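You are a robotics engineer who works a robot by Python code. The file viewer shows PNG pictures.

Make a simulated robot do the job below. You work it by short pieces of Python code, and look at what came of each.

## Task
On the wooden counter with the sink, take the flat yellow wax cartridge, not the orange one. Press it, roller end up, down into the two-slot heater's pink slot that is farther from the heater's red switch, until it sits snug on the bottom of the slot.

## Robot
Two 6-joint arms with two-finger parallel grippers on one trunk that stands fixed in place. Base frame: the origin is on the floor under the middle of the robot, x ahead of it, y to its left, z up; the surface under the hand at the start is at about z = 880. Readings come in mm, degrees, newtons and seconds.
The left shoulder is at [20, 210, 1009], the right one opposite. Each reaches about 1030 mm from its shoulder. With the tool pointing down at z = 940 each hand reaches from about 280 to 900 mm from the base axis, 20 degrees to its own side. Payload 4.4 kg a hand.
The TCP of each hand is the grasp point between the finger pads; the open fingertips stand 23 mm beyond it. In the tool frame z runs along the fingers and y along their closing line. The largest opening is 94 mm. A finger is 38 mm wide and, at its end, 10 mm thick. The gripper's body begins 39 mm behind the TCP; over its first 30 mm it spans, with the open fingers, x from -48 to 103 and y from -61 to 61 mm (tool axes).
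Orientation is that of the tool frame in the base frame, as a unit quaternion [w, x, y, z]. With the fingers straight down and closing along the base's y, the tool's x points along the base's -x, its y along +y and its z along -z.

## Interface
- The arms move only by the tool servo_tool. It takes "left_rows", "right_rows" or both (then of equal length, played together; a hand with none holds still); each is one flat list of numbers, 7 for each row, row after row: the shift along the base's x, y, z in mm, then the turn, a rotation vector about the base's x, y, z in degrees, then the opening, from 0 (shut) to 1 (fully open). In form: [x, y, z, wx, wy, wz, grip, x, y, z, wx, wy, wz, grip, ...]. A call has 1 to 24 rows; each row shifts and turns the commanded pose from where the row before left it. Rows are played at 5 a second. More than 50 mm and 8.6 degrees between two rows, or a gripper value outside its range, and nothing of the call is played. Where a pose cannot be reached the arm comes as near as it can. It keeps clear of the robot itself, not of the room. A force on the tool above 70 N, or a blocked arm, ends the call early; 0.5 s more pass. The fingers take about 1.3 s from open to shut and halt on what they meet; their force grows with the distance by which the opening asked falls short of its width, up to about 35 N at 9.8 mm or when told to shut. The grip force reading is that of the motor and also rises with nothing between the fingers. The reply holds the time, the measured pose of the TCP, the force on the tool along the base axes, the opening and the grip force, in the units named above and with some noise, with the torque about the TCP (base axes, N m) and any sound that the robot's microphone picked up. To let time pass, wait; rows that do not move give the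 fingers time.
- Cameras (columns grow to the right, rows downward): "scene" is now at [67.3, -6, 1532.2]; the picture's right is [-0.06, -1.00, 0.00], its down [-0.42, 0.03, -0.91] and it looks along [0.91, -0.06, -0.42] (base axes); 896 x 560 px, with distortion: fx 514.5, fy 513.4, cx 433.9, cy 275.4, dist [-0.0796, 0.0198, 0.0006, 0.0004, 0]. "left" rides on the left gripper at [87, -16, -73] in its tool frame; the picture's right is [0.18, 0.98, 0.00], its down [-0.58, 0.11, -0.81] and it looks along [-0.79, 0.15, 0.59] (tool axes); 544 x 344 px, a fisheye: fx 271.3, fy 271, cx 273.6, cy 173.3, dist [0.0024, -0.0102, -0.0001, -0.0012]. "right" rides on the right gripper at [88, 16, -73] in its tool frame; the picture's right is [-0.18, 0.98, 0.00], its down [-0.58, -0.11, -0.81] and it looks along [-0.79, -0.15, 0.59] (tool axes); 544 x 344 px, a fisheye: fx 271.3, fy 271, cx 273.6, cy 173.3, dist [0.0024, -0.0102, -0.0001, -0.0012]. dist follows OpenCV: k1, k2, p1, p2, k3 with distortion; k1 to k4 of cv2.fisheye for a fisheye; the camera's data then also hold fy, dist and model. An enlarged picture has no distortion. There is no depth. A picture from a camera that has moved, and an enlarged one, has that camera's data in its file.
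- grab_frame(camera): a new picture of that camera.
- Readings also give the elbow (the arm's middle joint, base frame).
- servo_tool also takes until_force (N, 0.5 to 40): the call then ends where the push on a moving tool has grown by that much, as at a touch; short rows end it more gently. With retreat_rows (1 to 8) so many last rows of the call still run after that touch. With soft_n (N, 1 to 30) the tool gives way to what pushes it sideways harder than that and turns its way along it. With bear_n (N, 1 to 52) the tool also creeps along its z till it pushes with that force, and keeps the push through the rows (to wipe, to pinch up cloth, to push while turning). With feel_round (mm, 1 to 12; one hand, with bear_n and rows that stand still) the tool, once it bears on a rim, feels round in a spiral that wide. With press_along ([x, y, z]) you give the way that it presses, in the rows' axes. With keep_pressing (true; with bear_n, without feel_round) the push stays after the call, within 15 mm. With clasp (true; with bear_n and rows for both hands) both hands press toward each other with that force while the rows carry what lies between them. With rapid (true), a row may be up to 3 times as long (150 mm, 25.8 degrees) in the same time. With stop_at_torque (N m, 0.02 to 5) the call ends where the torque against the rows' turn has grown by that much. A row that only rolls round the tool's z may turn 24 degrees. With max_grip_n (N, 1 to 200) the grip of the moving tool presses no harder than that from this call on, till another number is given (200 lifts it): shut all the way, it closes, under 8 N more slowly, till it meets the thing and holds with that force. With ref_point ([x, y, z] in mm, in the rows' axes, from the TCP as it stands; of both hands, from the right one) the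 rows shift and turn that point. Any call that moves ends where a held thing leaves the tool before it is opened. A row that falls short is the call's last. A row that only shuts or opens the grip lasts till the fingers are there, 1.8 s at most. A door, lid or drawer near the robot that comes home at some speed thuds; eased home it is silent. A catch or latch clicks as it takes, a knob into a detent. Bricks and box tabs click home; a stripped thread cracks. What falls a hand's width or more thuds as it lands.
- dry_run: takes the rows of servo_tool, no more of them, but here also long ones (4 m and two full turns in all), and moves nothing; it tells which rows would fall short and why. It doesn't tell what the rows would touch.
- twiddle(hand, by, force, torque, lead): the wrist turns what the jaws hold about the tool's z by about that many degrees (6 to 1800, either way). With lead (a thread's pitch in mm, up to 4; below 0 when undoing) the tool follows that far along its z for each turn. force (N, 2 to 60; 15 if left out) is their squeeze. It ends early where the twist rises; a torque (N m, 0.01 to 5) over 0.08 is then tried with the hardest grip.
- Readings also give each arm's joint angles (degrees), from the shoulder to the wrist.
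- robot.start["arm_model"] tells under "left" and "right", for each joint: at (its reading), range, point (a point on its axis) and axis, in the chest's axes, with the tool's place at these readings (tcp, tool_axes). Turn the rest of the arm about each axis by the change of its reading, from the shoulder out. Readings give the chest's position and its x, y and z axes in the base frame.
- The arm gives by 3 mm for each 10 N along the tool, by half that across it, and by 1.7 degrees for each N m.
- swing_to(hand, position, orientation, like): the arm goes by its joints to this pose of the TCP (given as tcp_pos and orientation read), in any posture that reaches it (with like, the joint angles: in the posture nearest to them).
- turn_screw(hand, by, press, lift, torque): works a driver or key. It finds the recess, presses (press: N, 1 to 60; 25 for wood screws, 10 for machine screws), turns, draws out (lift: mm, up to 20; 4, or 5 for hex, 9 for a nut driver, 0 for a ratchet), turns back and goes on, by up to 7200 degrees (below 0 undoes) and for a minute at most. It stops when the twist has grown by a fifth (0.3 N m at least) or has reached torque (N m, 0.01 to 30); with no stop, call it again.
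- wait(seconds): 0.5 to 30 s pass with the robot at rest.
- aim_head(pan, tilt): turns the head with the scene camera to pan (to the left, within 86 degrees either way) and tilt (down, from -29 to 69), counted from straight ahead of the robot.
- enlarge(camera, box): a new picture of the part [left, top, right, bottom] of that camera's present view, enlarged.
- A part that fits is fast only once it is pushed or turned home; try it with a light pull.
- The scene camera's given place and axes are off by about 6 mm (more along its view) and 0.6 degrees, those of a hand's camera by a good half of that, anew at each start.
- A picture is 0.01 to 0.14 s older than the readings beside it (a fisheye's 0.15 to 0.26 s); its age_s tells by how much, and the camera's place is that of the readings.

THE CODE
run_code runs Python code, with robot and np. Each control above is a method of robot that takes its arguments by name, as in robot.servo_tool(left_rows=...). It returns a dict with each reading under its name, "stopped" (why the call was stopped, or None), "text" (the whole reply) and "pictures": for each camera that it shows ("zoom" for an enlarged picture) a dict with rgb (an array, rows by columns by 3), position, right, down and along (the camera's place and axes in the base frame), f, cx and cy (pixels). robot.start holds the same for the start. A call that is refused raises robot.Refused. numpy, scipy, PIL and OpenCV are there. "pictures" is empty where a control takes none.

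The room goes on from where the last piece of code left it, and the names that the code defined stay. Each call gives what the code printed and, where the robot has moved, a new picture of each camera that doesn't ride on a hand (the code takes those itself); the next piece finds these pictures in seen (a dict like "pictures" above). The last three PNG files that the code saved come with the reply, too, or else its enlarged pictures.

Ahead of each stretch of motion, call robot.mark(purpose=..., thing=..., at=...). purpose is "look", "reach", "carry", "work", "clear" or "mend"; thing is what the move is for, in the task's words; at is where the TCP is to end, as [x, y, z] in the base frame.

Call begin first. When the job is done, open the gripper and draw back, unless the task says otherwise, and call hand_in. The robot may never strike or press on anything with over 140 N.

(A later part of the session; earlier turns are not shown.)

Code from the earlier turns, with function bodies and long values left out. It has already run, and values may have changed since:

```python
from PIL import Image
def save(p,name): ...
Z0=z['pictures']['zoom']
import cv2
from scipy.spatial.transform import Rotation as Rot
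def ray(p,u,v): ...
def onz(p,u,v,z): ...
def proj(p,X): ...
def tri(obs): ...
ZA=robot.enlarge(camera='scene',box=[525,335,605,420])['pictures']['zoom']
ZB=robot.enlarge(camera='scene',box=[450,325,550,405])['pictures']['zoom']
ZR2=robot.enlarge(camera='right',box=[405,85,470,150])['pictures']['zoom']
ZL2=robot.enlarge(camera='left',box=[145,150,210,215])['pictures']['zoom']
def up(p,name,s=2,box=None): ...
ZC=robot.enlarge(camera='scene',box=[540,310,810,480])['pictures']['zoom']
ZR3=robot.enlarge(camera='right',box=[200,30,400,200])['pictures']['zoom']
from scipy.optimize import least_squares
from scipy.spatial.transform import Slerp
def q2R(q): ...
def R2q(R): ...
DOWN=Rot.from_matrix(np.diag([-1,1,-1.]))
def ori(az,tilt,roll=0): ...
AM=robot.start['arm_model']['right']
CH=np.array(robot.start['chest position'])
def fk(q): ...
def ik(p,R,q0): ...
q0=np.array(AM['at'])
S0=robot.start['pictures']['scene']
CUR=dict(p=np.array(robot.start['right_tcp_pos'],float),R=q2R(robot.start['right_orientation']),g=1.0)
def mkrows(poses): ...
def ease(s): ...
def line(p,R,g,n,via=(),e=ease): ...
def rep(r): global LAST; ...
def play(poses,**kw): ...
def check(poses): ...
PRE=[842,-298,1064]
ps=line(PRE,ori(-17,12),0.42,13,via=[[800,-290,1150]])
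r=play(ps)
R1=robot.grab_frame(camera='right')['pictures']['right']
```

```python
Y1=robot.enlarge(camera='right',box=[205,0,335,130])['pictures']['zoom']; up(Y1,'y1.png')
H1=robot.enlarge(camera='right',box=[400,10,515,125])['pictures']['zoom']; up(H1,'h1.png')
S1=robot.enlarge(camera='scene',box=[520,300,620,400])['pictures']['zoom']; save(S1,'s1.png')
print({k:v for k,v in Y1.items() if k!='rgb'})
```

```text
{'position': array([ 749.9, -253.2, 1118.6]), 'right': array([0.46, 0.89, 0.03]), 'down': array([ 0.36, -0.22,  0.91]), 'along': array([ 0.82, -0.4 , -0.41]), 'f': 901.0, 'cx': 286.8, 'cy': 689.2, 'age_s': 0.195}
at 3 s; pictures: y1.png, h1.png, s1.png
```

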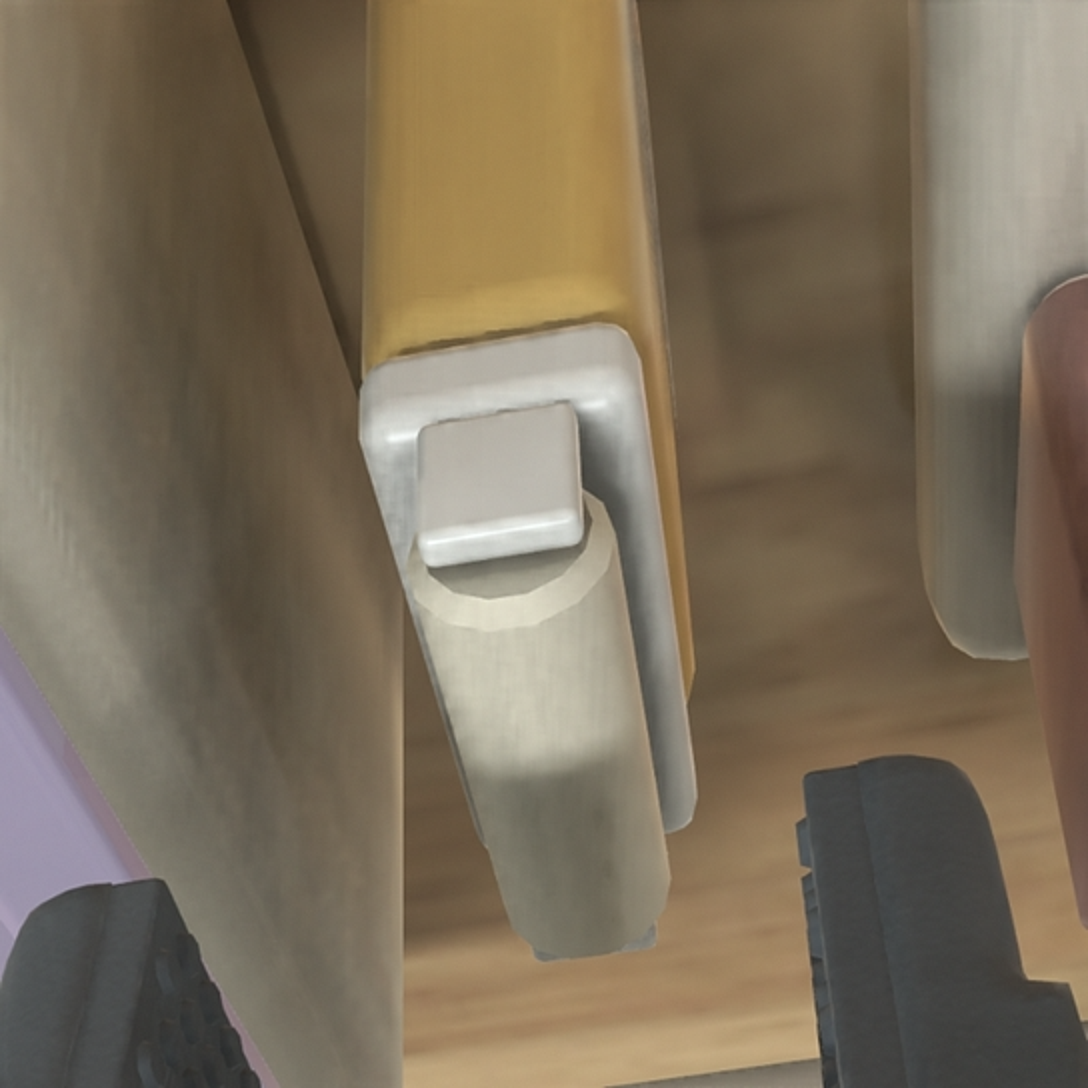

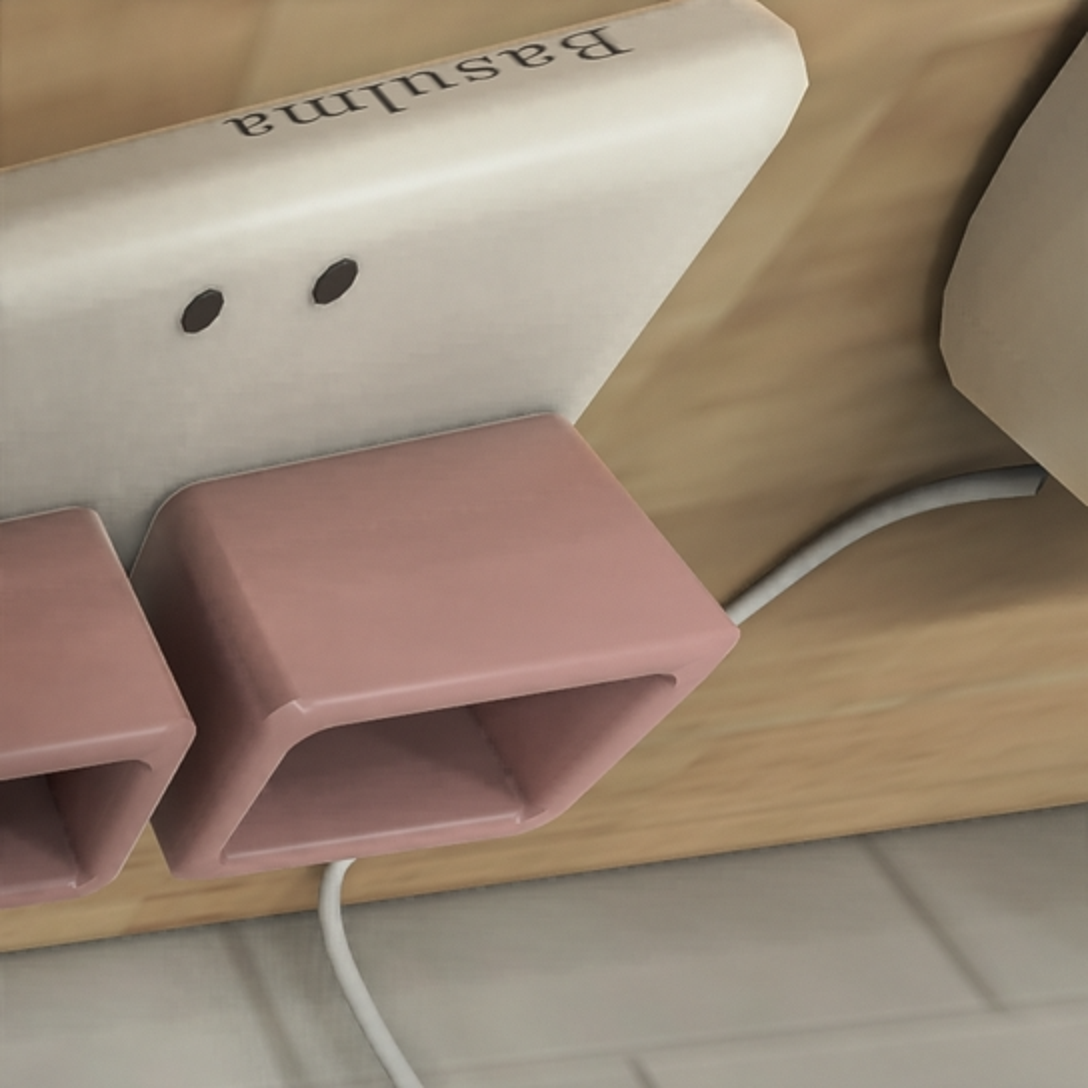

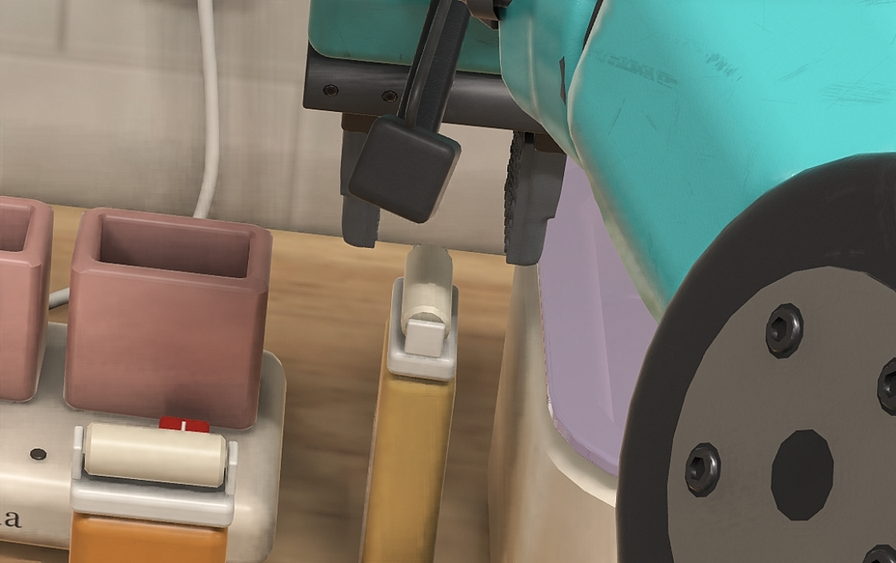

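```python
h=lambda p,u,v:(p,(u+.5)/2-.5,(v+.5)/2-.5)
print('tab top L',tri([(ZA,434,153),h(Y1,578,515)]))
print('tab top R',tri([(ZA,475,157),h(Y1,422,538)]))
print('tab bot L',tri([(ZA,432,185),h(Y1,572,404)]))
print('tab bot R',tri([(ZA,471,190),h(Y1,421,427)]))
print('dot L',tri([(ZB,355.5,386.5),h(H1,335,281)]),tri([h(ZR2,387,390),h(H1,335,281)]))
print('dot R',tri([(ZB,425.5,396),h(H1,202,311)]),tri([h(ZR2,262,405),h(H1,202,311)]))
print('oFR',tri([(ZB,422,158),h(H1,298,702)]),tri([h(ZR2,388,771),h(H1,298,702)]))
print('B',tri([(ZB,217,464),h(H1,611,28)]),tri([h(ZL2,597,217),h(H1,611,28)]),tri([h(ZR2,610,210),h(H1,611,28)]))
for z in (1004,1007,1010):
    a=[onz(*h(Y1,*uv),z) for uv in [(578,520),(422,542),(656,945),(537,961)]]
    c0=(a[0]+a[1])/2;c1=(a[2]+a[3])/2;d=c1-c0
    print(z,a,(c0+c1)/2,np.linalg.norm(d),np.degrees(np.arctan2(d[1],d[0])))
for z in (990,993):
    a=[onz(*h(Y1,*uv),z) for uv in [(640,385),(697,810),(363,445),(482,840)]]
    print(z,a,np.mean(a,0),[np.degrees(np.arctan2((a[i+1]-a[i])[1],(a[i+1]-a[i])[0])) for i in (0,2)])
n=np.array([np.sin(np.radians(16)),np.cos(np.radians(16)),0])
for z in (1005,1010,1015,1020):
    print(z,[round(float((onz(*o,z)-[857,-303,0])@n),1) for o in [h(Y1,0,628),h(Y1,148,875),h(R1,300,0),h(ZR3,783,560),h(ZR3,765,700),h(ZR3,750,820),(ZA,581,20),(ZA,597,230)]])
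Rm=q2R(LAST['right_orientation']);pm=np.array(LAST['right_tcp_pos'])
tips=pm+Rm.apply([[19,19.75,23],[19,-19.75,23],[-19,19.75,23],[-19,-19.75,23]])
print(proj(Y1,tips)*2,proj(S1,tips))
```

```text
tab top L (array([ 839.35, -292.98, 1001.2 ]), [np.float64(1.1678226696327592), np.float64(1.1678226696327594)])
tab top R (array([ 832.95, -302.74, 1004.16]), [np.float64(1.5108848777137531), np.float64(1.5108848777137458)])
tab bot L (array([ 837.16, -292.39,  991.92]), [np.float64(0.8212547961224361), np.float64(0.8212547961225922)])
tab bot R (array([ 831.96, -302.35,  993.67]), [np.float64(1.366080715194301), np.float64(1.3660807151945953)])
dot L (array([ 897.8 , -162.81,  916.22]), [np.float64(0.5737840354922641), np.float64(0.5737840354921061)]) (array([ 891.25, -166.9 ,  925.83]), [np.float64(0.21434632492647793), np.float64(0.21434632492638922)])
dot R (array([ 892.54, -182.1 ,  915.81]), [np.float64(0.5000425958878835), np.float64(0.5000425958878336)]) (array([ 886.21, -185.48,  925.4 ]), [np.float64(0.3630876101739987), np.float64(0.36308761017393737)])
oFR (array([ 921.05, -182.85,  978.15]), [np.float64(1.1494322322448303), np.float64(1.1494322322448836)]) (array([ 900.09, -191.49,  996.99]), [np.float64(0.2986322056271537), np.float64(0.2986322056270165)])
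B (array([ 892.88, -122.65,  895.34]), [np.float64(1.1889329533103303), np.float64(1.1889329533102915)]) (array([ 893.53, -123.11,  901.45]), [np.float64(3.0558749490366344), np.float64(3.055874949036693)]) (array([ 888.44, -126.81,  903.95]), [np.float64(0.10329490146693662), np.float64(0.10329490146695082)])
1004 [array([ 837.44, -293.38, 1004.  ]), array([ 833.5 , -304.63, 1004.  ]), array([ 886.1 , -309.37, 1004.  ]), array([ 882.44, -320.99, 1004.  ])] [ 859.87 -307.09 1004.  ] 51.41191522631901 -18.338274982085146
1007 [array([ 835.14, -292.32, 1007.  ]), array([ 831.31, -303.29, 1007.  ]), array([ 882.53, -307.9 , 1007.  ]), array([ 878.97, -319.22, 1007.  ])] [ 856.99 -305.68 1007.  ] 50.06605357117984 -18.33827498208517
1010 [array([ 832.85, -291.27, 1010.  ]), array([ 829.12, -301.94, 1010.  ]), array([ 878.97, -306.43, 1010.  ]), array([ 875.5 , -317.44, 1010.  ])] [ 854.11 -304.27 1010.  ] 48.72019191604055 -18.33827498208517
990 [array([ 839.4 , -288.41,  990.  ]), array([ 885.03, -303.46,  990.  ]), array([ 833.52, -310.2 ,  990.  ]), array([ 878.16, -324.77,  990.  ])] [ 859.03 -306.71  990.  ] [np.float64(-18.261236158197985), np.float64(-18.07753067162575)]
993 [array([ 837.32, -287.58,  993.  ]), array([ 881.88, -302.29,  993.  ]), array([ 831.57, -308.87,  993.  ]), array([ 875.17, -323.1 ,  993.  ])] [ 856.48 -305.46  993.  ] [np.float64(-18.261236158198013), np.float64(-18.077530671625702)]
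1005 [-42.1, -42.5, -43.7, -35.1, -35.1, -34.9, -37.2, -36.2]
1010 [-39.5, -39.9, -41.0, -36.5, -36.5, -36.3, -36.2, -35.3]
1015 [-36.8, -37.2, -38.3, -37.8, -37.8, -37.7, -35.2, -34.3]
1020 [-34.2, -34.5, -35.5, -39.2, -39.2, -39.0, -34.2, -33.3]
[[ 838.07  741.62]
 [ 223.43  839.7 ]
 [ 870.62 1160.9 ]
 [ 381.11 1222.09]] [[373.13 242.03]
 [499.75 256.91]
 [377.2  163.33]
 [499.86 177.04]]
at 3 s; pictures: none, as the robot has not moved
```

```python
G1=np.array([859.3,-302.7,991.])
ps=line(G1,ori(-18.2,12),0.35,7)
ps=[(p,R,0.35) for p,R,g in ps]
check(ps)
robot.mark(purpose='reach',thing='yellow wax cartridge',at=list(G1))
r=play(ps)
R2=robot.grab_frame(camera='right')['pictures']['right']; up(R2,'r2.png')
S2=robot.enlarge(camera='scene',box=[520,320,620,420])['pictures']['zoom']; save(S2,'s2.png')
```

```text
max step 15.998069092533 0.2553935860058309
every row is in reach
t 5.0 stopped None p [859.0, -301.9, 993.0] cmd [ 859.3 -302.7  991. ] rot err [-0.09 -0.19  0.03] F [0.0, -0.4, 0.0] T [0.01, -0.01, 0.03] w 33.1 gf 0.1 q [-2.9, 59.7, 0.0, 45.3, -26.5, 66.0, 28.2]
at 5 s; pictures: scene, r2.png, s2.png
```

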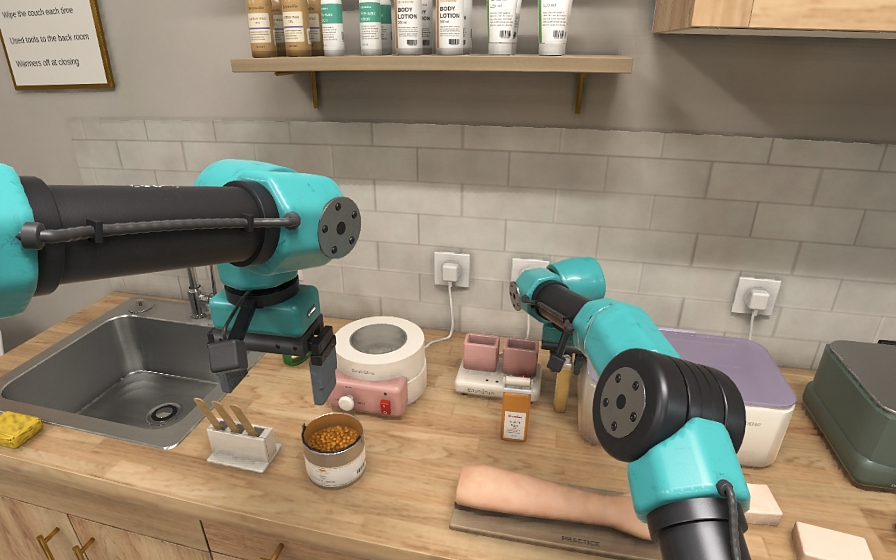

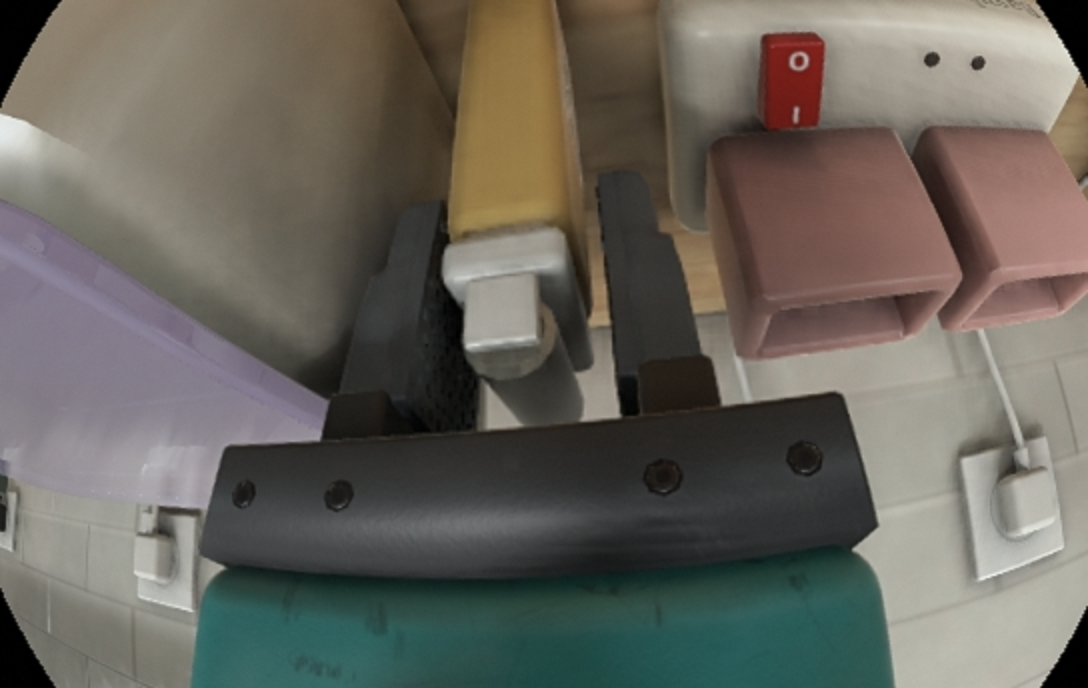

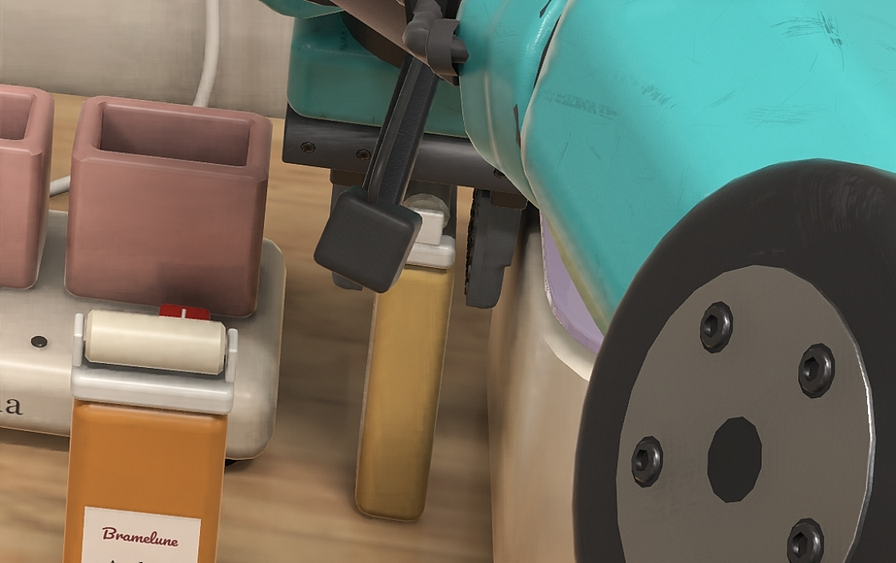

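```python
H2=robot.enlarge(camera='right',box=[370,10,540,180])['pictures']['zoom']; up(H2,'h2.png')
Y2=robot.enlarge(camera='right',box=[190,80,330,220])['pictures']['zoom']; up(Y2,'y2.png')
print(H2['position'],R2['position'])
r=play([(CUR['p'],CUR['R'],0.0)],max_grip_n=22)
print(r['text'])
Y3=robot.enlarge(camera='right',box=[190,80,330,220])['pictures']['zoom']; up(Y3,'y3.png')
```

```text
[ 768.2 -255.9 1045.2] [ 768.2 -255.9 1045.2]
t 5.9 stopped None p [859.0, -301.9, 992.9] cmd [ 859.3 -302.7  991. ] rot err [ 0.01 -0.32  0.04] F [-0.5, -0.1, 0.4] T [0.0, -0.01, 0.0] w 23.9 gf 20.5 q [-2.9, 59.7, 0.0, 45.3, -26.5, 66.0, 28.1]
t: 5.9
left_tcp_pos: [513.6, 131.7, 1223.7]
left_orientation: [0.0, 0.124, 0.992, -0.001]
left_ft_force: [-0.5, 0.0, 0.2]
left_mean force: [0.17, -0.08, -0.15]
left_torque: [-0.03, 0.01, -0.01]
left_grip_width: 93.9
left_finger_force: 0.1
left_joint angles: [-30.0, 16.0, 0.0, 98.5, -17.7, 76.4, 21.7]
left_elbow: [165.8, 280.4, 1452.0]
right_tcp_pos: [859.0, -301.9, 992.9]
right_orientation: [0.106, 0.157, 0.982, -0.016]
right_ft_force: [-0.5, -0.1, 0.4]
right_mean force: [-0.02, -0.03, -0.05]
right_torque: [0.0, -0.01, 0.0]
right_grip_width: 23.9
right_finger_force: 20.5
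right_joint angles: [-2.9, 59.7, 0.0, 45.3, -26.5, 66.0, 28.1]
right_elbow: [445.6, -260.0, 1202.9]
right joints allow a turn about the tool's z of: [140.0, -200.0]
chest position: [0.5, 0.3, 1007.6]
chest axes: [[1.0, 0.0, 0.0], [0.0, 1.0, 0.0], [0.0, 0.0, 1.0]]
head pan, tilt: [-3.5, 24.7]
at 6 s; pictures: scene, h2.png, y2.png, y3.png
```

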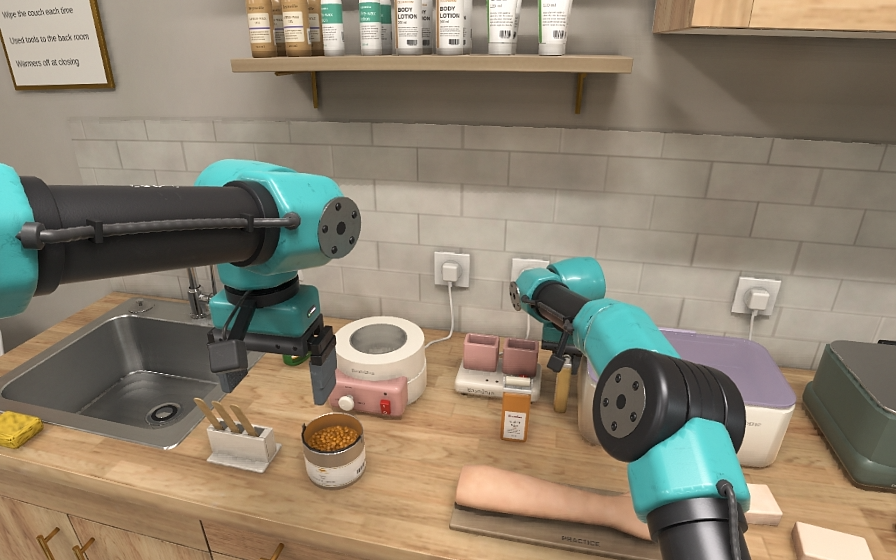

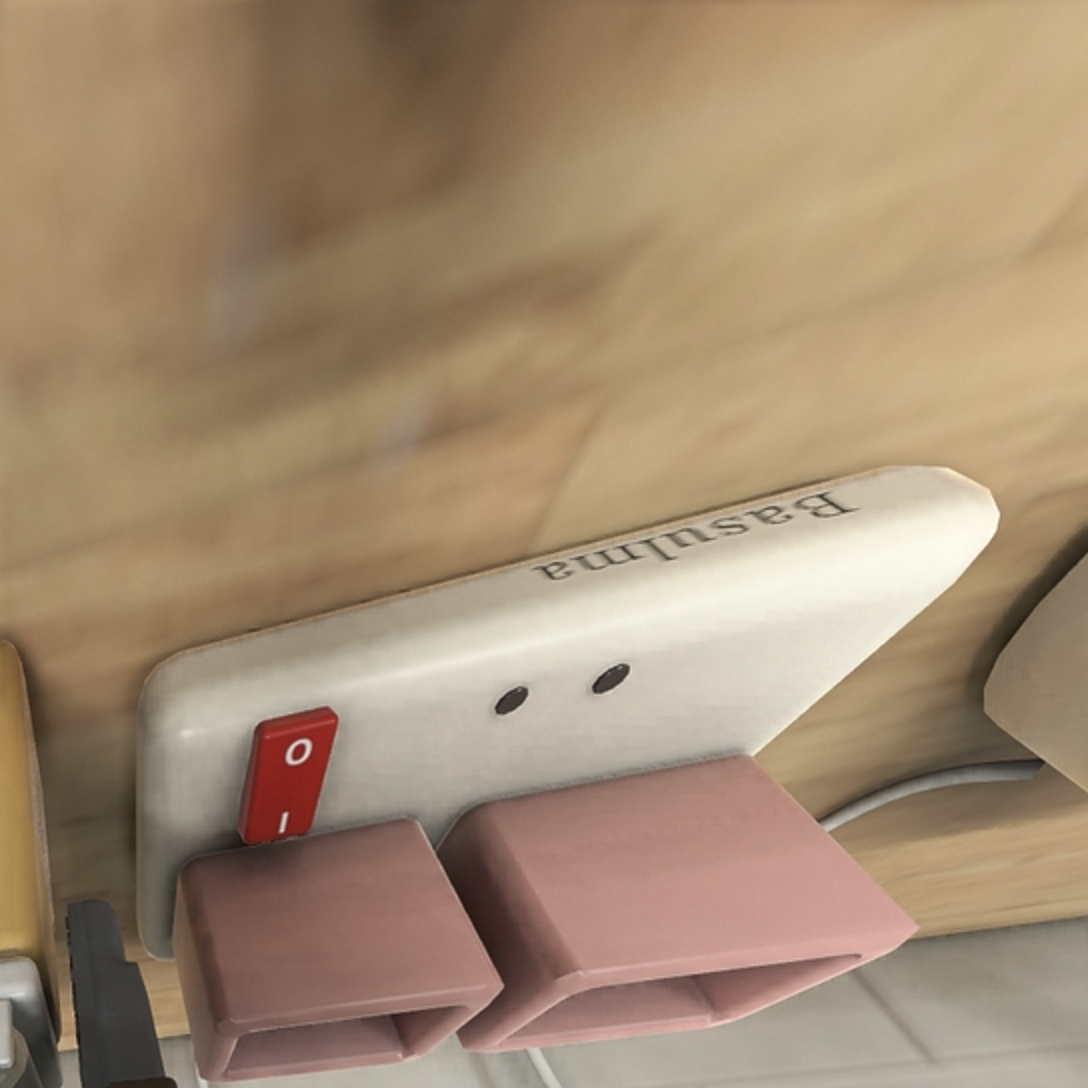

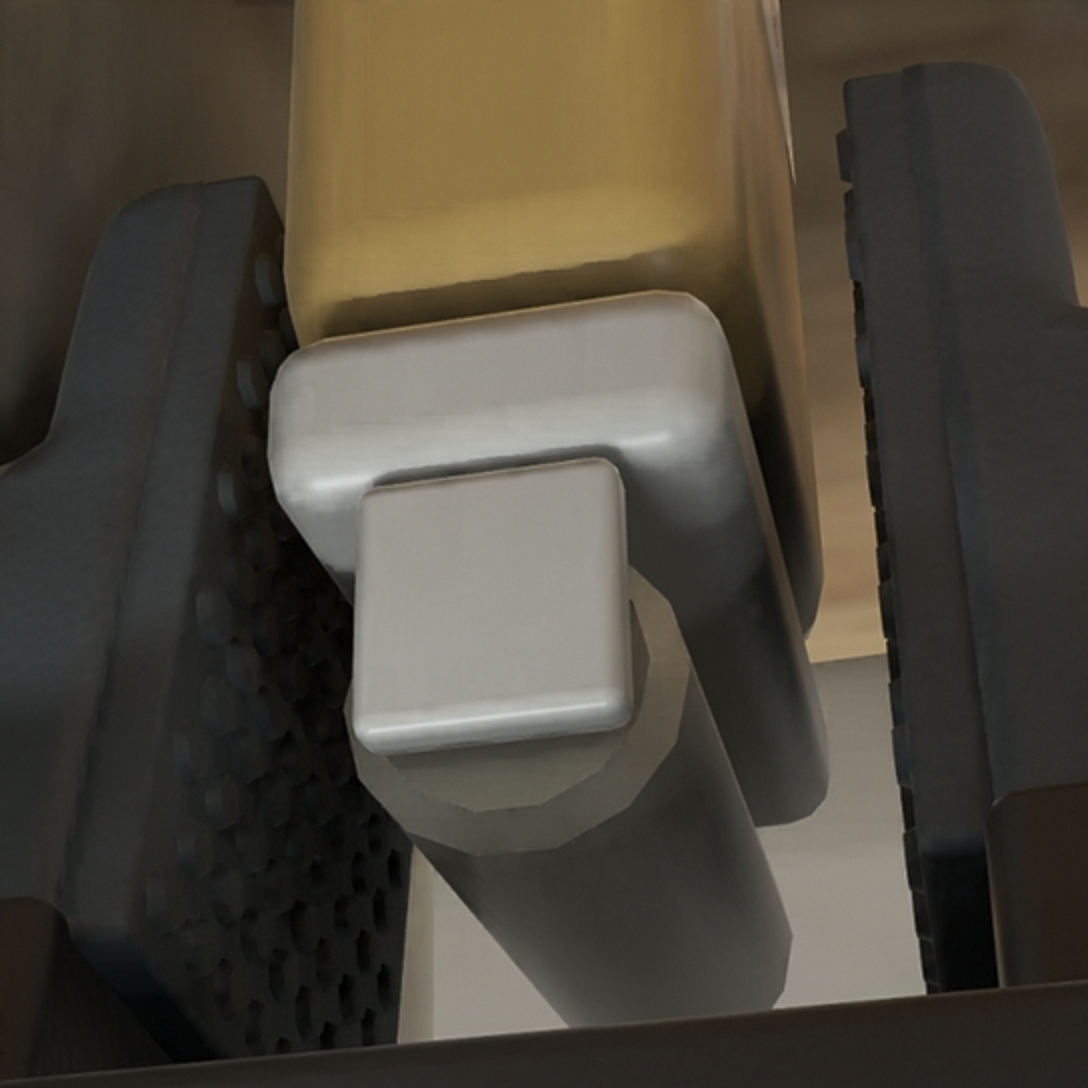

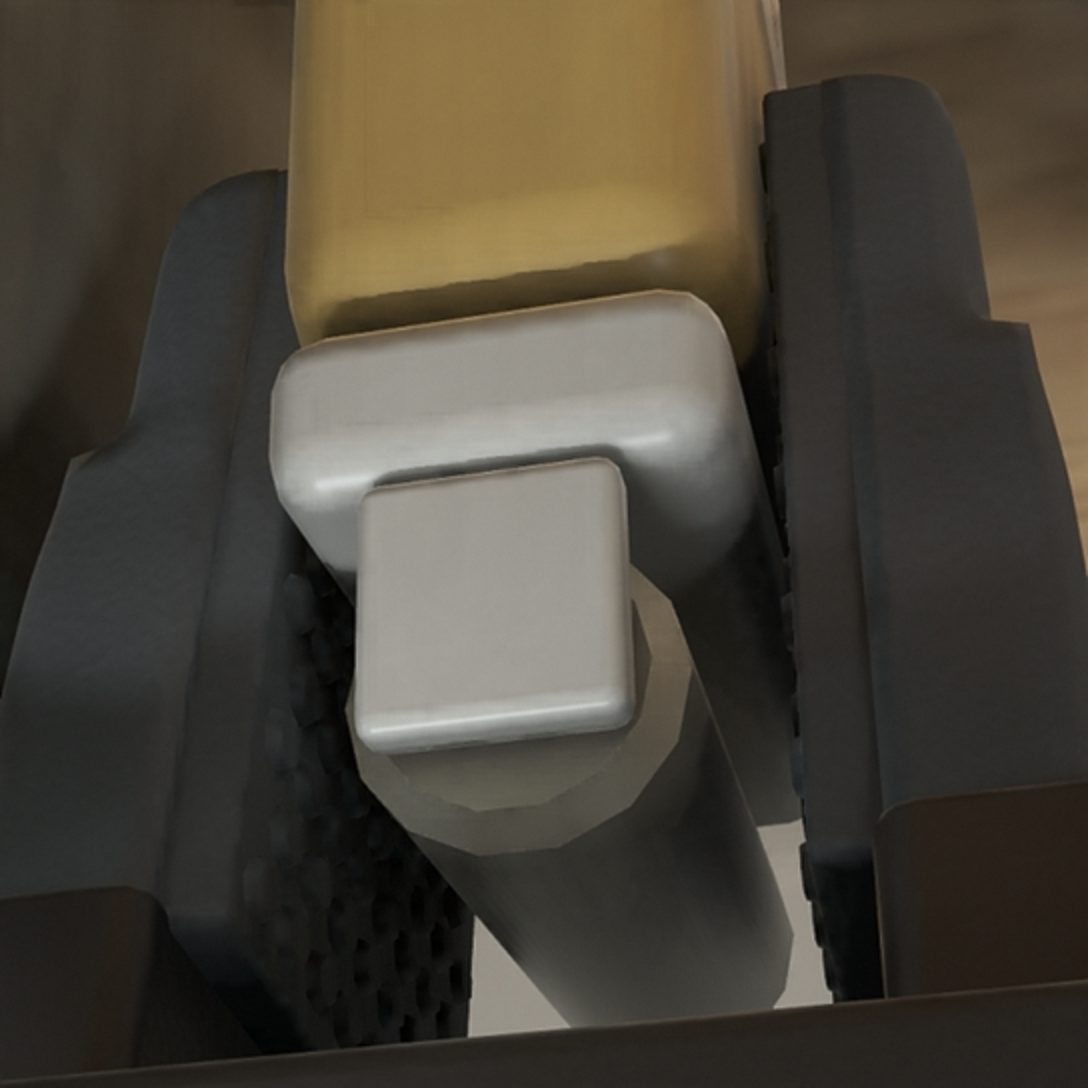

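```python
def sync():
    CUR['p']=np.array(LAST['right_tcp_pos'],float); CUR['R']=q2R(LAST['right_orientation'])
sync()
PG1=CUR['p'].copy(); RG1=CUR['R']
SD=np.array([742,-68,PG1[2]])
RSD=Rot.from_euler('z',90,degrees=True)*RG1
n=19
ps=line(SD+[0,0,6],RSD,0,n,via=[[850,-299,1090],[790,-295,1200],[745,-120,1235],[742,-68,1130]])
sl=Slerp([0,1],Rot.concatenate([RG1,RSD]))
w=np.array([0,0,1,3,5,6.5,7.5,8,8,8,8,8,7.5,7,6,4,2,.5,0]); w=np.cumsum(w)/w.sum()
ps=[(p,sl(min(1,s)),0.) for (p,R,g),s in zip(ps,w)]
q=LAST['right_joint angles']
for p,R,g in ps:
    q,e=ik(p,R,q); print(p,'bottom',round(p[2]-115),'d orange',round(np.hypot(p[0]-776,p[1]-(-194))),'d box',round((p-[857,-303,0])@np.array([.276,.961,0])+36),q,round(e,1))
check(ps)
```

```text
[ 858.61 -301.78  996.8 ] bottom 882 d orange 136 d box 38 [ -3.06  59.35   0.    45.18 -26.32  66.37  27.91] 0.0
[ 857.14 -301.39 1008.  ] bottom 893 d orange 135 d box 38 [ -3.38  58.83   0.    44.7  -26.16  67.42  27.72] 0.0
[ 853.9  -300.42 1025.71] bottom 911 d orange 132 d box 38 [ -3.87  57.8    0.    44.29 -25.77  68.82  26.45] 0.0
[ 848.15 -297.94 1048.79] bottom 934 d orange 127 d box 38 [ -4.54  56.17   0.    44.33 -24.98  70.28  23.21] 0.0
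[ 839.47 -292.43 1075.56] bottom 961 d orange 117 d box 41 [ -5.47  53.98   0.    44.98 -23.84  71.69  18.19] 0.0
[ 827.99 -282.09 1103.65] bottom 989 d orange 102 d box 48 [ -6.74  51.44   0.    46.25 -22.46  73.    12.11] 0.0
[ 814.37 -265.54 1130.18] bottom 1015 d orange 81 d box 60 [ -8.42  48.84   0.    48.07 -20.97  74.11   5.62] 0.0
[ 799.7  -242.51 1152.03] bottom 1037 d orange 54 d box 78 [-10.47  46.47   0.    50.34 -19.48  74.85  -0.72] 0.0
[ 785.24 -214.09 1166.38] bottom 1051 d orange 22 d box 102 [-12.76  44.57   0.    53.   -18.08  74.99  -6.51] 0.0
[ 772.18 -182.73 1171.18] bottom 1056 d orange 12 d box 128 [-15.04  43.31   0.    55.9  -16.73  74.38 -12.05] 0.0
[ 761.38 -151.56 1165.58] bottom 1051 d orange 45 d box 155 [-17.01  42.78   0.    58.9  -15.4   73.   -17.69] 0.0
[ 753.27 -123.67 1150.15] bottom 1035 d orange 74 d box 180 [-18.46  42.94   0.    61.82 -14.1   70.99 -23.77] 0.0
[ 747.8  -101.29 1126.82] bottom 1012 d orange 97 d box 200 [-19.28  43.69   0.    64.57 -12.93  68.51 -29.94] 0.0
[ 744.56  -85.38 1098.55] bottom 984 d orange 113 d box 214 [-19.5   44.85   0.    66.95 -11.92  65.92 -36.25] 0.0
[ 742.92  -75.56 1068.86] bottom 954 d orange 123 d box 223 [-19.27  46.23   0.    68.9  -11.14  63.42 -42.07] 0.0
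[ 742.24  -70.51 1041.27] bottom 926 d orange 128 d box 228 [-18.81  47.55   0.    70.55 -10.74  61.04 -46.12] 0.0
[ 742.04  -68.52 1018.88] bottom 904 d orange 130 d box 230 [-18.31  48.61   0.    71.87 -10.66  58.93 -48.22] 0.0
[ 742.    -68.03 1004.14] bottom 889 d orange 130 d box 230 [-17.95  49.29   0.    72.79 -10.76  57.38 -48.76] 0.0
[742.  -68.  998.9] bottom 884 d orange 131 d box 230 [-17.82  49.52   0.    73.14 -10.83  56.79 -48.76] 0.0
max step 34.97892789198243 8.000000000000009
every row is in reach
at 6 s; pictures: scene
```

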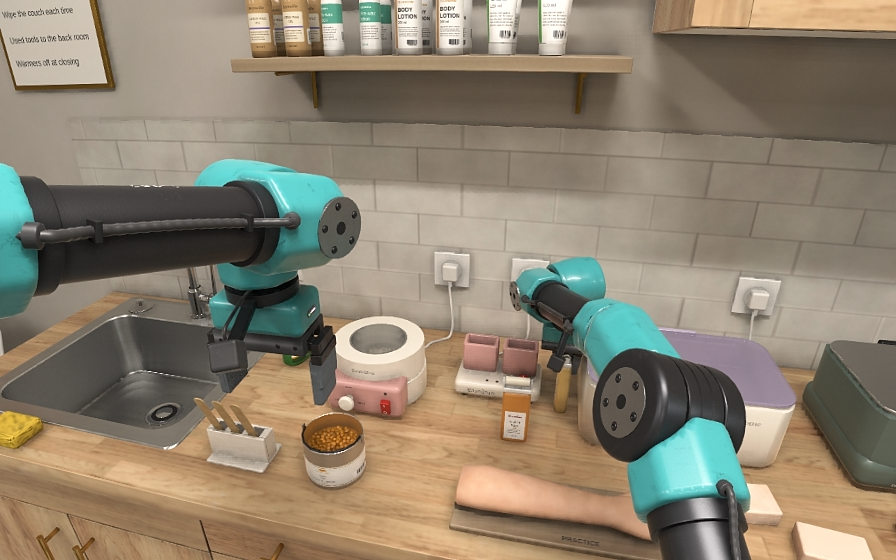

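```python
robot.mark(purpose='carry',thing='yellow wax cartridge',at=list(SD))
r=play(ps)
sync()
Y4=robot.enlarge(camera='right',box=[190,80,330,220])['pictures']['zoom']
dif=np.abs(cv2.Canny(Y4['rgb'],40,100).astype(int)-cv2.Canny(Y3['rgb'],40,100)).mean()
tgt=np.array([CUR['p'][0],CUR['p'][1],SD[2]-3])
r=play(line(tgt,RSD,0,6,e=lambda s:s),until_force=2.5)
sync()
Image.fromarray(np.hstack([Y3['rgb'],Y4['rgb']])).save('y34.png')
S3=robot.enlarge(camera='scene',box=[380,350,520,470])['pictures']['zoom']; save(S3,'s3.png')
```

```text
t 10.0 stopped None p [743.9, -68.9, 997.4] cmd [742.  -68.  998.9] rot err [-0.47  0.12  0.08] F [0.0, -1.1, -2.0] T [0.0, 0.02, -0.01] w 23.9 gf 20.3 q [-17.7, 49.8, 0.0, 73.0, -11.2, 56.9, -48.6]
t 11.9 stopped stopped in row 6 (right hand): the force on the tool changed by as much as was asked; the commanded pose now lies on the row's line, as far along as the tool got p [741.3, -69.0, 992.7] cmd [743.9 -68.9 989.9] rot err [0.05 0.21 0.02] F [-0.7, -0.2, -0.5] T [-0.07, -0.02, -0.03] w 23.9 gf 20.2 q [-17.5, 50.0, 0.0, 73.4, -10.9, 56.1, -49.0]
at 12 s; pictures: scene, y34.png, s3.png
```

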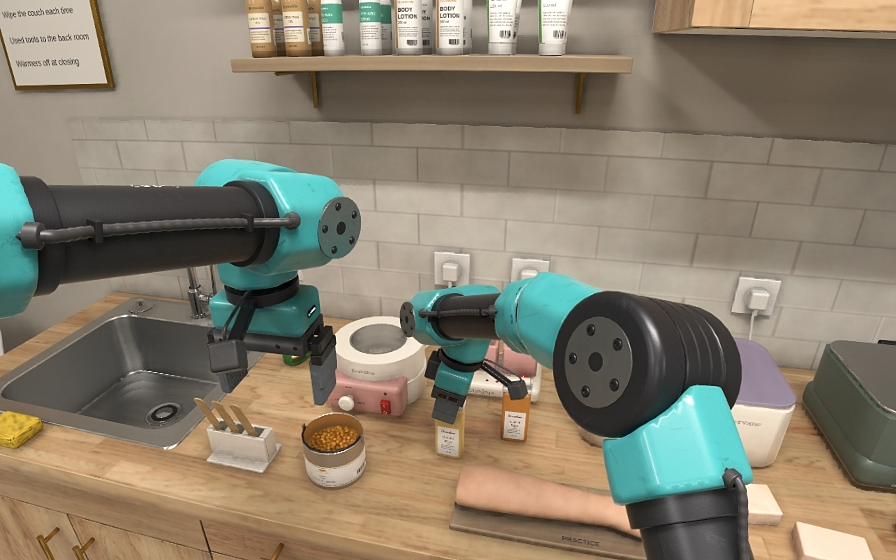

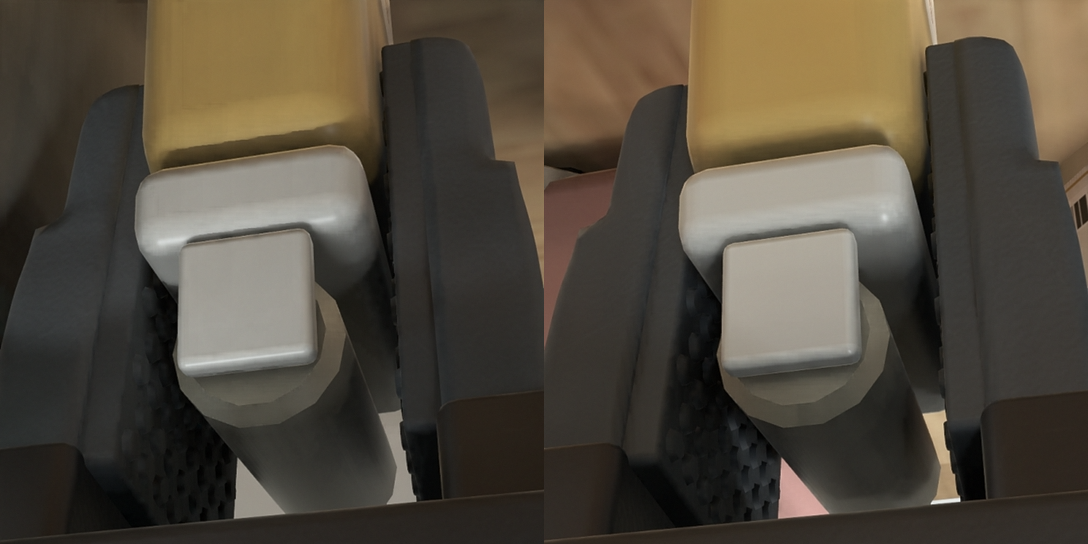

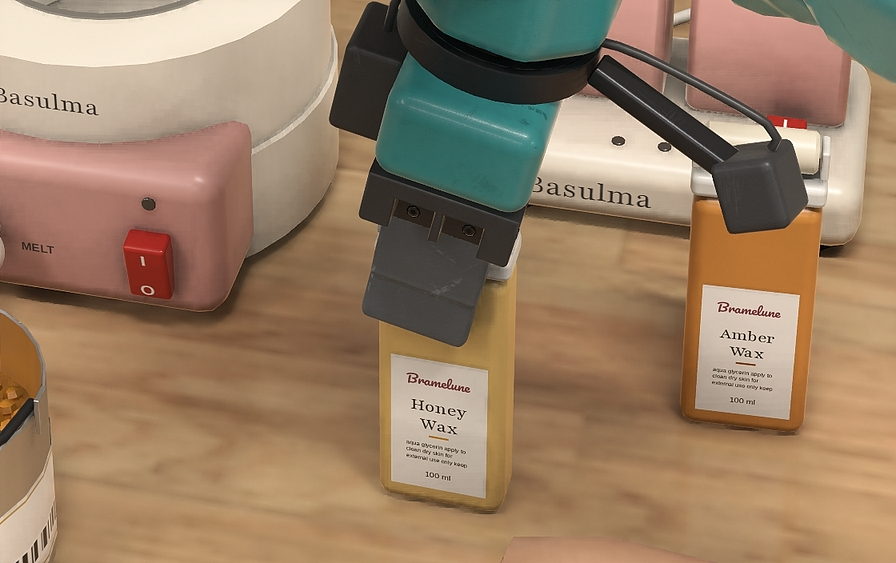

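```python
Rm=CUR['R'];pm=CUR['p']
# cartridge centre in the tool frame from hand pictures
Y5=robot.enlarge(camera='right',box=[190,80,330,220])['pictures']['zoom']
for nm,a,b in [('tabTL',(578,515),(628,700)),('tabTR',(422,538),(358,728)),('tabBL',(572,404),(615,461)),('tabBR',(421,427),(364,491))]:
    X,e=tri([h(Y1,*a),h(Y2,*b)]); print(nm,X,np.round(e,2),Rot.from_euler('z',18.2,degrees=True).apply(X-PG1))
ax=np.array([np.cos(np.radians(71.8)),np.sin(np.radians(71.8)),0]); nr=np.array([ax[1],-ax[0],0])
def onplane(p,u,v,P,n):
    o,d=ray(p,u,v); return o+d*((P-o)@n)/(d@n)
for nm,uv,off in [('labTL',(391,354),12),('labTR',(489,370),12),('labBL',(392,481),12),('labBR',(486,498),12),('finL',(369,277),26),('finR',(476,306),26)]:
    X=onplane(S3,*uv,pm-nr*off,nr); print(nm,round((X-pm)@ax,1),round(X[2],1),Rm.inv().apply(X-pm))
def boxpts(x,y,z,st=4):
    g=np.meshgrid(*[np.linspace(a,b,max(2,int((b-a)/st)+1)) for a,b in (x,y,z)]); return np.stack([k.ravel() for k in g],1)
def hand(wd):
    a=wd/2
    return np.vstack([boxpts((-19,19),(a,a+15),(-39,23)),boxpts((-19,19),(-a-15,-a),(-39,23)),boxpts((-28,28),(-61,61),(-100,-39)),boxpts((-50,-28),(-30,30),(-110,-60)),boxpts((80,120),(-5,38),(-100,-52))])
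def dbox(P,c,yaw,half):
    L=np.abs(Rot.from_euler('z',-yaw,degrees=True).apply(P-c))-half
    return np.linalg.norm(np.maximum(L,0),axis=1).min()
C2=pm-ax*1.5
G2=np.array([C2[0],C2[1],985.])
RG2=ori(-18.2,55,180)
def trap(s,a=0.2):
    v=1/(1-a)
    return v*s*s/(2*a) if s<a else (1-v*(1-s)**2/(2*a) if s>1-a else v*(s-a/2))
ps=line(G2,RG2,1,16,via=[pm+[0,0,20]],e=trap)
ps=[(p,R,1.) for p,R,g in ps]
q=LAST['right_joint angles']
for p,R,g in ps:
    P=R.apply(hand(94))+p; q,e=ik(p,R,q)
    print(p,round(dbox(P,[C2[0],C2[1],945],-18.2,[12,26,67]),1),round(dbox(P,[776,-194,945],-13,[12,26,67]),1),q,round(e,1))
check(ps)
```

```text
tabTL [ 831.69 -290.49 1011.2 ] [0.2 0.2] [-29.51   2.3   18.3 ]
tabTR [ 828.09 -301.17 1011.14] [0.12 0.12] [-29.59  -8.96  18.24]
tabBL [ 831.58 -290.57  999.91] [0.13 0.13] [-29.58   2.2    7.01]
tabBR [ 828.09 -301.23  999.73] [0.16 0.16] [-29.57  -9.02   6.83]
labTL 12.2 947.5 [-2.28 11.74 46.82]
labTR -23.9 948.2 [32.79 11.78 38.46]
labBL 11.6 887.6 [ 11.02  11.41 105.19]
labBR -24.0 888.1 [45.7  11.45 97.12]
finL 16.6 992.5 [-16.21  25.98   3.93]
finR -21.5 987.9 [22.   26.    0.29]
[741.3  -69.   993.18] 15.0 50.4 [-17.76  49.7    0.    73.8  -11.71  56.23 -49.24] 0.0
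[741.3  -69.   994.54] 16.9 50.8 [-18.29  49.57   0.    74.58 -14.55  55.97 -50.23] 0.0
[741.29 -69.02 996.52] 19.6 46.6 [-19.11  49.3    0.    76.12 -19.41  55.33 -51.75] 0.0
[741.28 -69.05 998.52] 22.5 46.9 [-20.04  48.88   0.    78.48 -25.84  54.17 -53.36] 0.0
[741.27 -69.1  999.96] 20.6 52.4 [-20.82  48.39   0.    81.26 -32.69  52.7  -54.52] 0.0
[ 741.24  -69.17 1000.81] 17.5 60.1 [-21.4   47.85   0.    84.37 -40.03  51.03 -55.12] 0.0
[ 741.22  -69.25 1001.09] 14.9 67.5 [-21.75  47.29   0.    87.74 -47.97  49.32 -55.11] 0.0
[ 741.18  -69.36 1000.78] 12.9 74.0 [-21.83  46.73   0.    91.24 -56.56  47.72 -54.47] 0.0
[741.14 -69.48 999.88] 11.5 69.7 [-21.61  46.21   0.    94.73 -65.8   46.39 -53.29] 0.0
[741.1  -69.61 998.41] 11.0 62.7 [-21.08  45.77   0.    98.08 -75.6   45.47 -51.72] 0.0
[741.05 -69.77 996.35] 11.3 55.8 [-20.25  45.43   0.   101.16 -85.78  45.05 -50.03] 0.0
[740.99 -69.94 993.71] 14.3 48.1 [-19.14  45.22   0.   103.89 -96.12  45.13 -48.45] 0.0
[740.93 -70.13 990.51] 14.4 41.2 [ -17.81   45.15    0.    106.2  -106.36   45.67  -47.23] 0.0
[740.88 -70.29 987.59] 14.0 36.8 [ -16.63   45.21    0.    107.72 -114.28   46.34  -46.61] 0.0
[740.84 -70.39 985.67] 13.9 34.7 [ -15.86   45.29    0.    108.5  -118.96   46.83  -46.4 ] 0.0
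[740.83 -70.42 985.  ] 13.7 34.1 [ -15.6    45.32    0.    108.74 -120.51   47.    -46.36] 0.0
max step 3.205994652137511 8.436296374252711
every row is in reach
at 12 s; pictures: scene, 037_zoom.png
```

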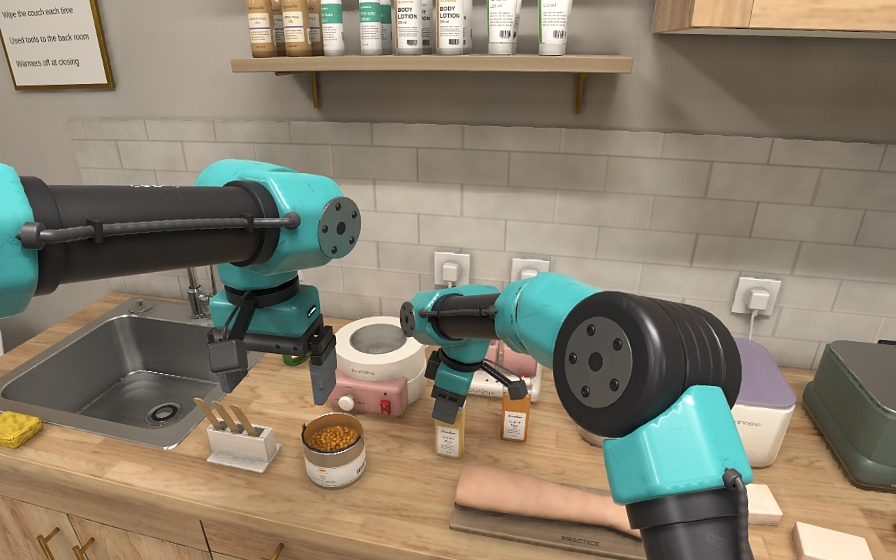

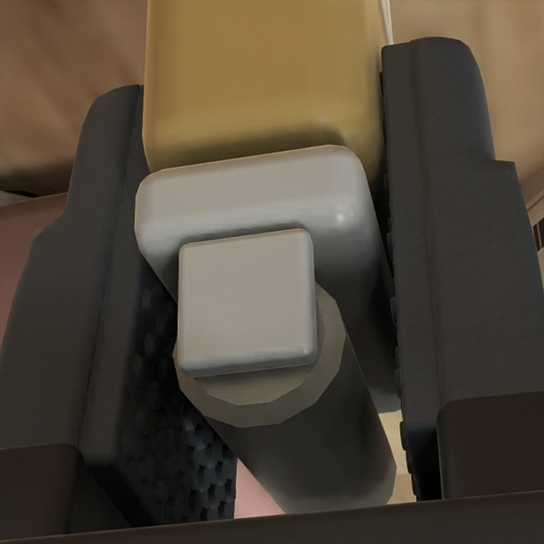

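```python
C2=pm-ax*3.5
G2=np.array([C2[0],C2[1],986.])
ps=line(G2,RG2,1,16,via=[pm+[0,0,24]],e=trap)
ps=[(CUR['p'],CUR['R'],0.8)]+[(p,R,1.) for p,R,g in ps]
ps[-1]=(ps[-1][0],ps[-1][1],0.8); ps[-2]=(ps[-2][0],ps[-2][1],0.92)
robot.mark(purpose='reach',thing='yellow wax cartridge',at=list(G2))
r=play(ps)
R3=robot.grab_frame(camera='right')['pictures']['right']; up(R3,'r3.png')
Y6=robot.enlarge(camera='right',box=[150,50,390,250])['pictures']['zoom']; up(Y6,'y6.png')
print(R3['position'],Y6['position'])
S4=robot.enlarge(camera='scene',box=[380,350,520,470])['pictures']['zoom']; save(S4,'s4.png')
```

```text
t 16.4 stopped None p [742.5, -72.4, 984.5] cmd [740.21 -72.32 986.  ] rot err [0.36 0.1  0.35] F [0.5, -0.6, -0.2] T [-0.01, -0.01, 0.0] w 77.9 gf 0.1 q [-15.3, 45.3, 0.0, 108.7, -121.0, 46.5, -46.1]
[ 728.   -85.6 1099.2] [ 728.   -85.6 1099.2]
at 16 s; pictures: scene, r3.png, y6.png, s4.png
```

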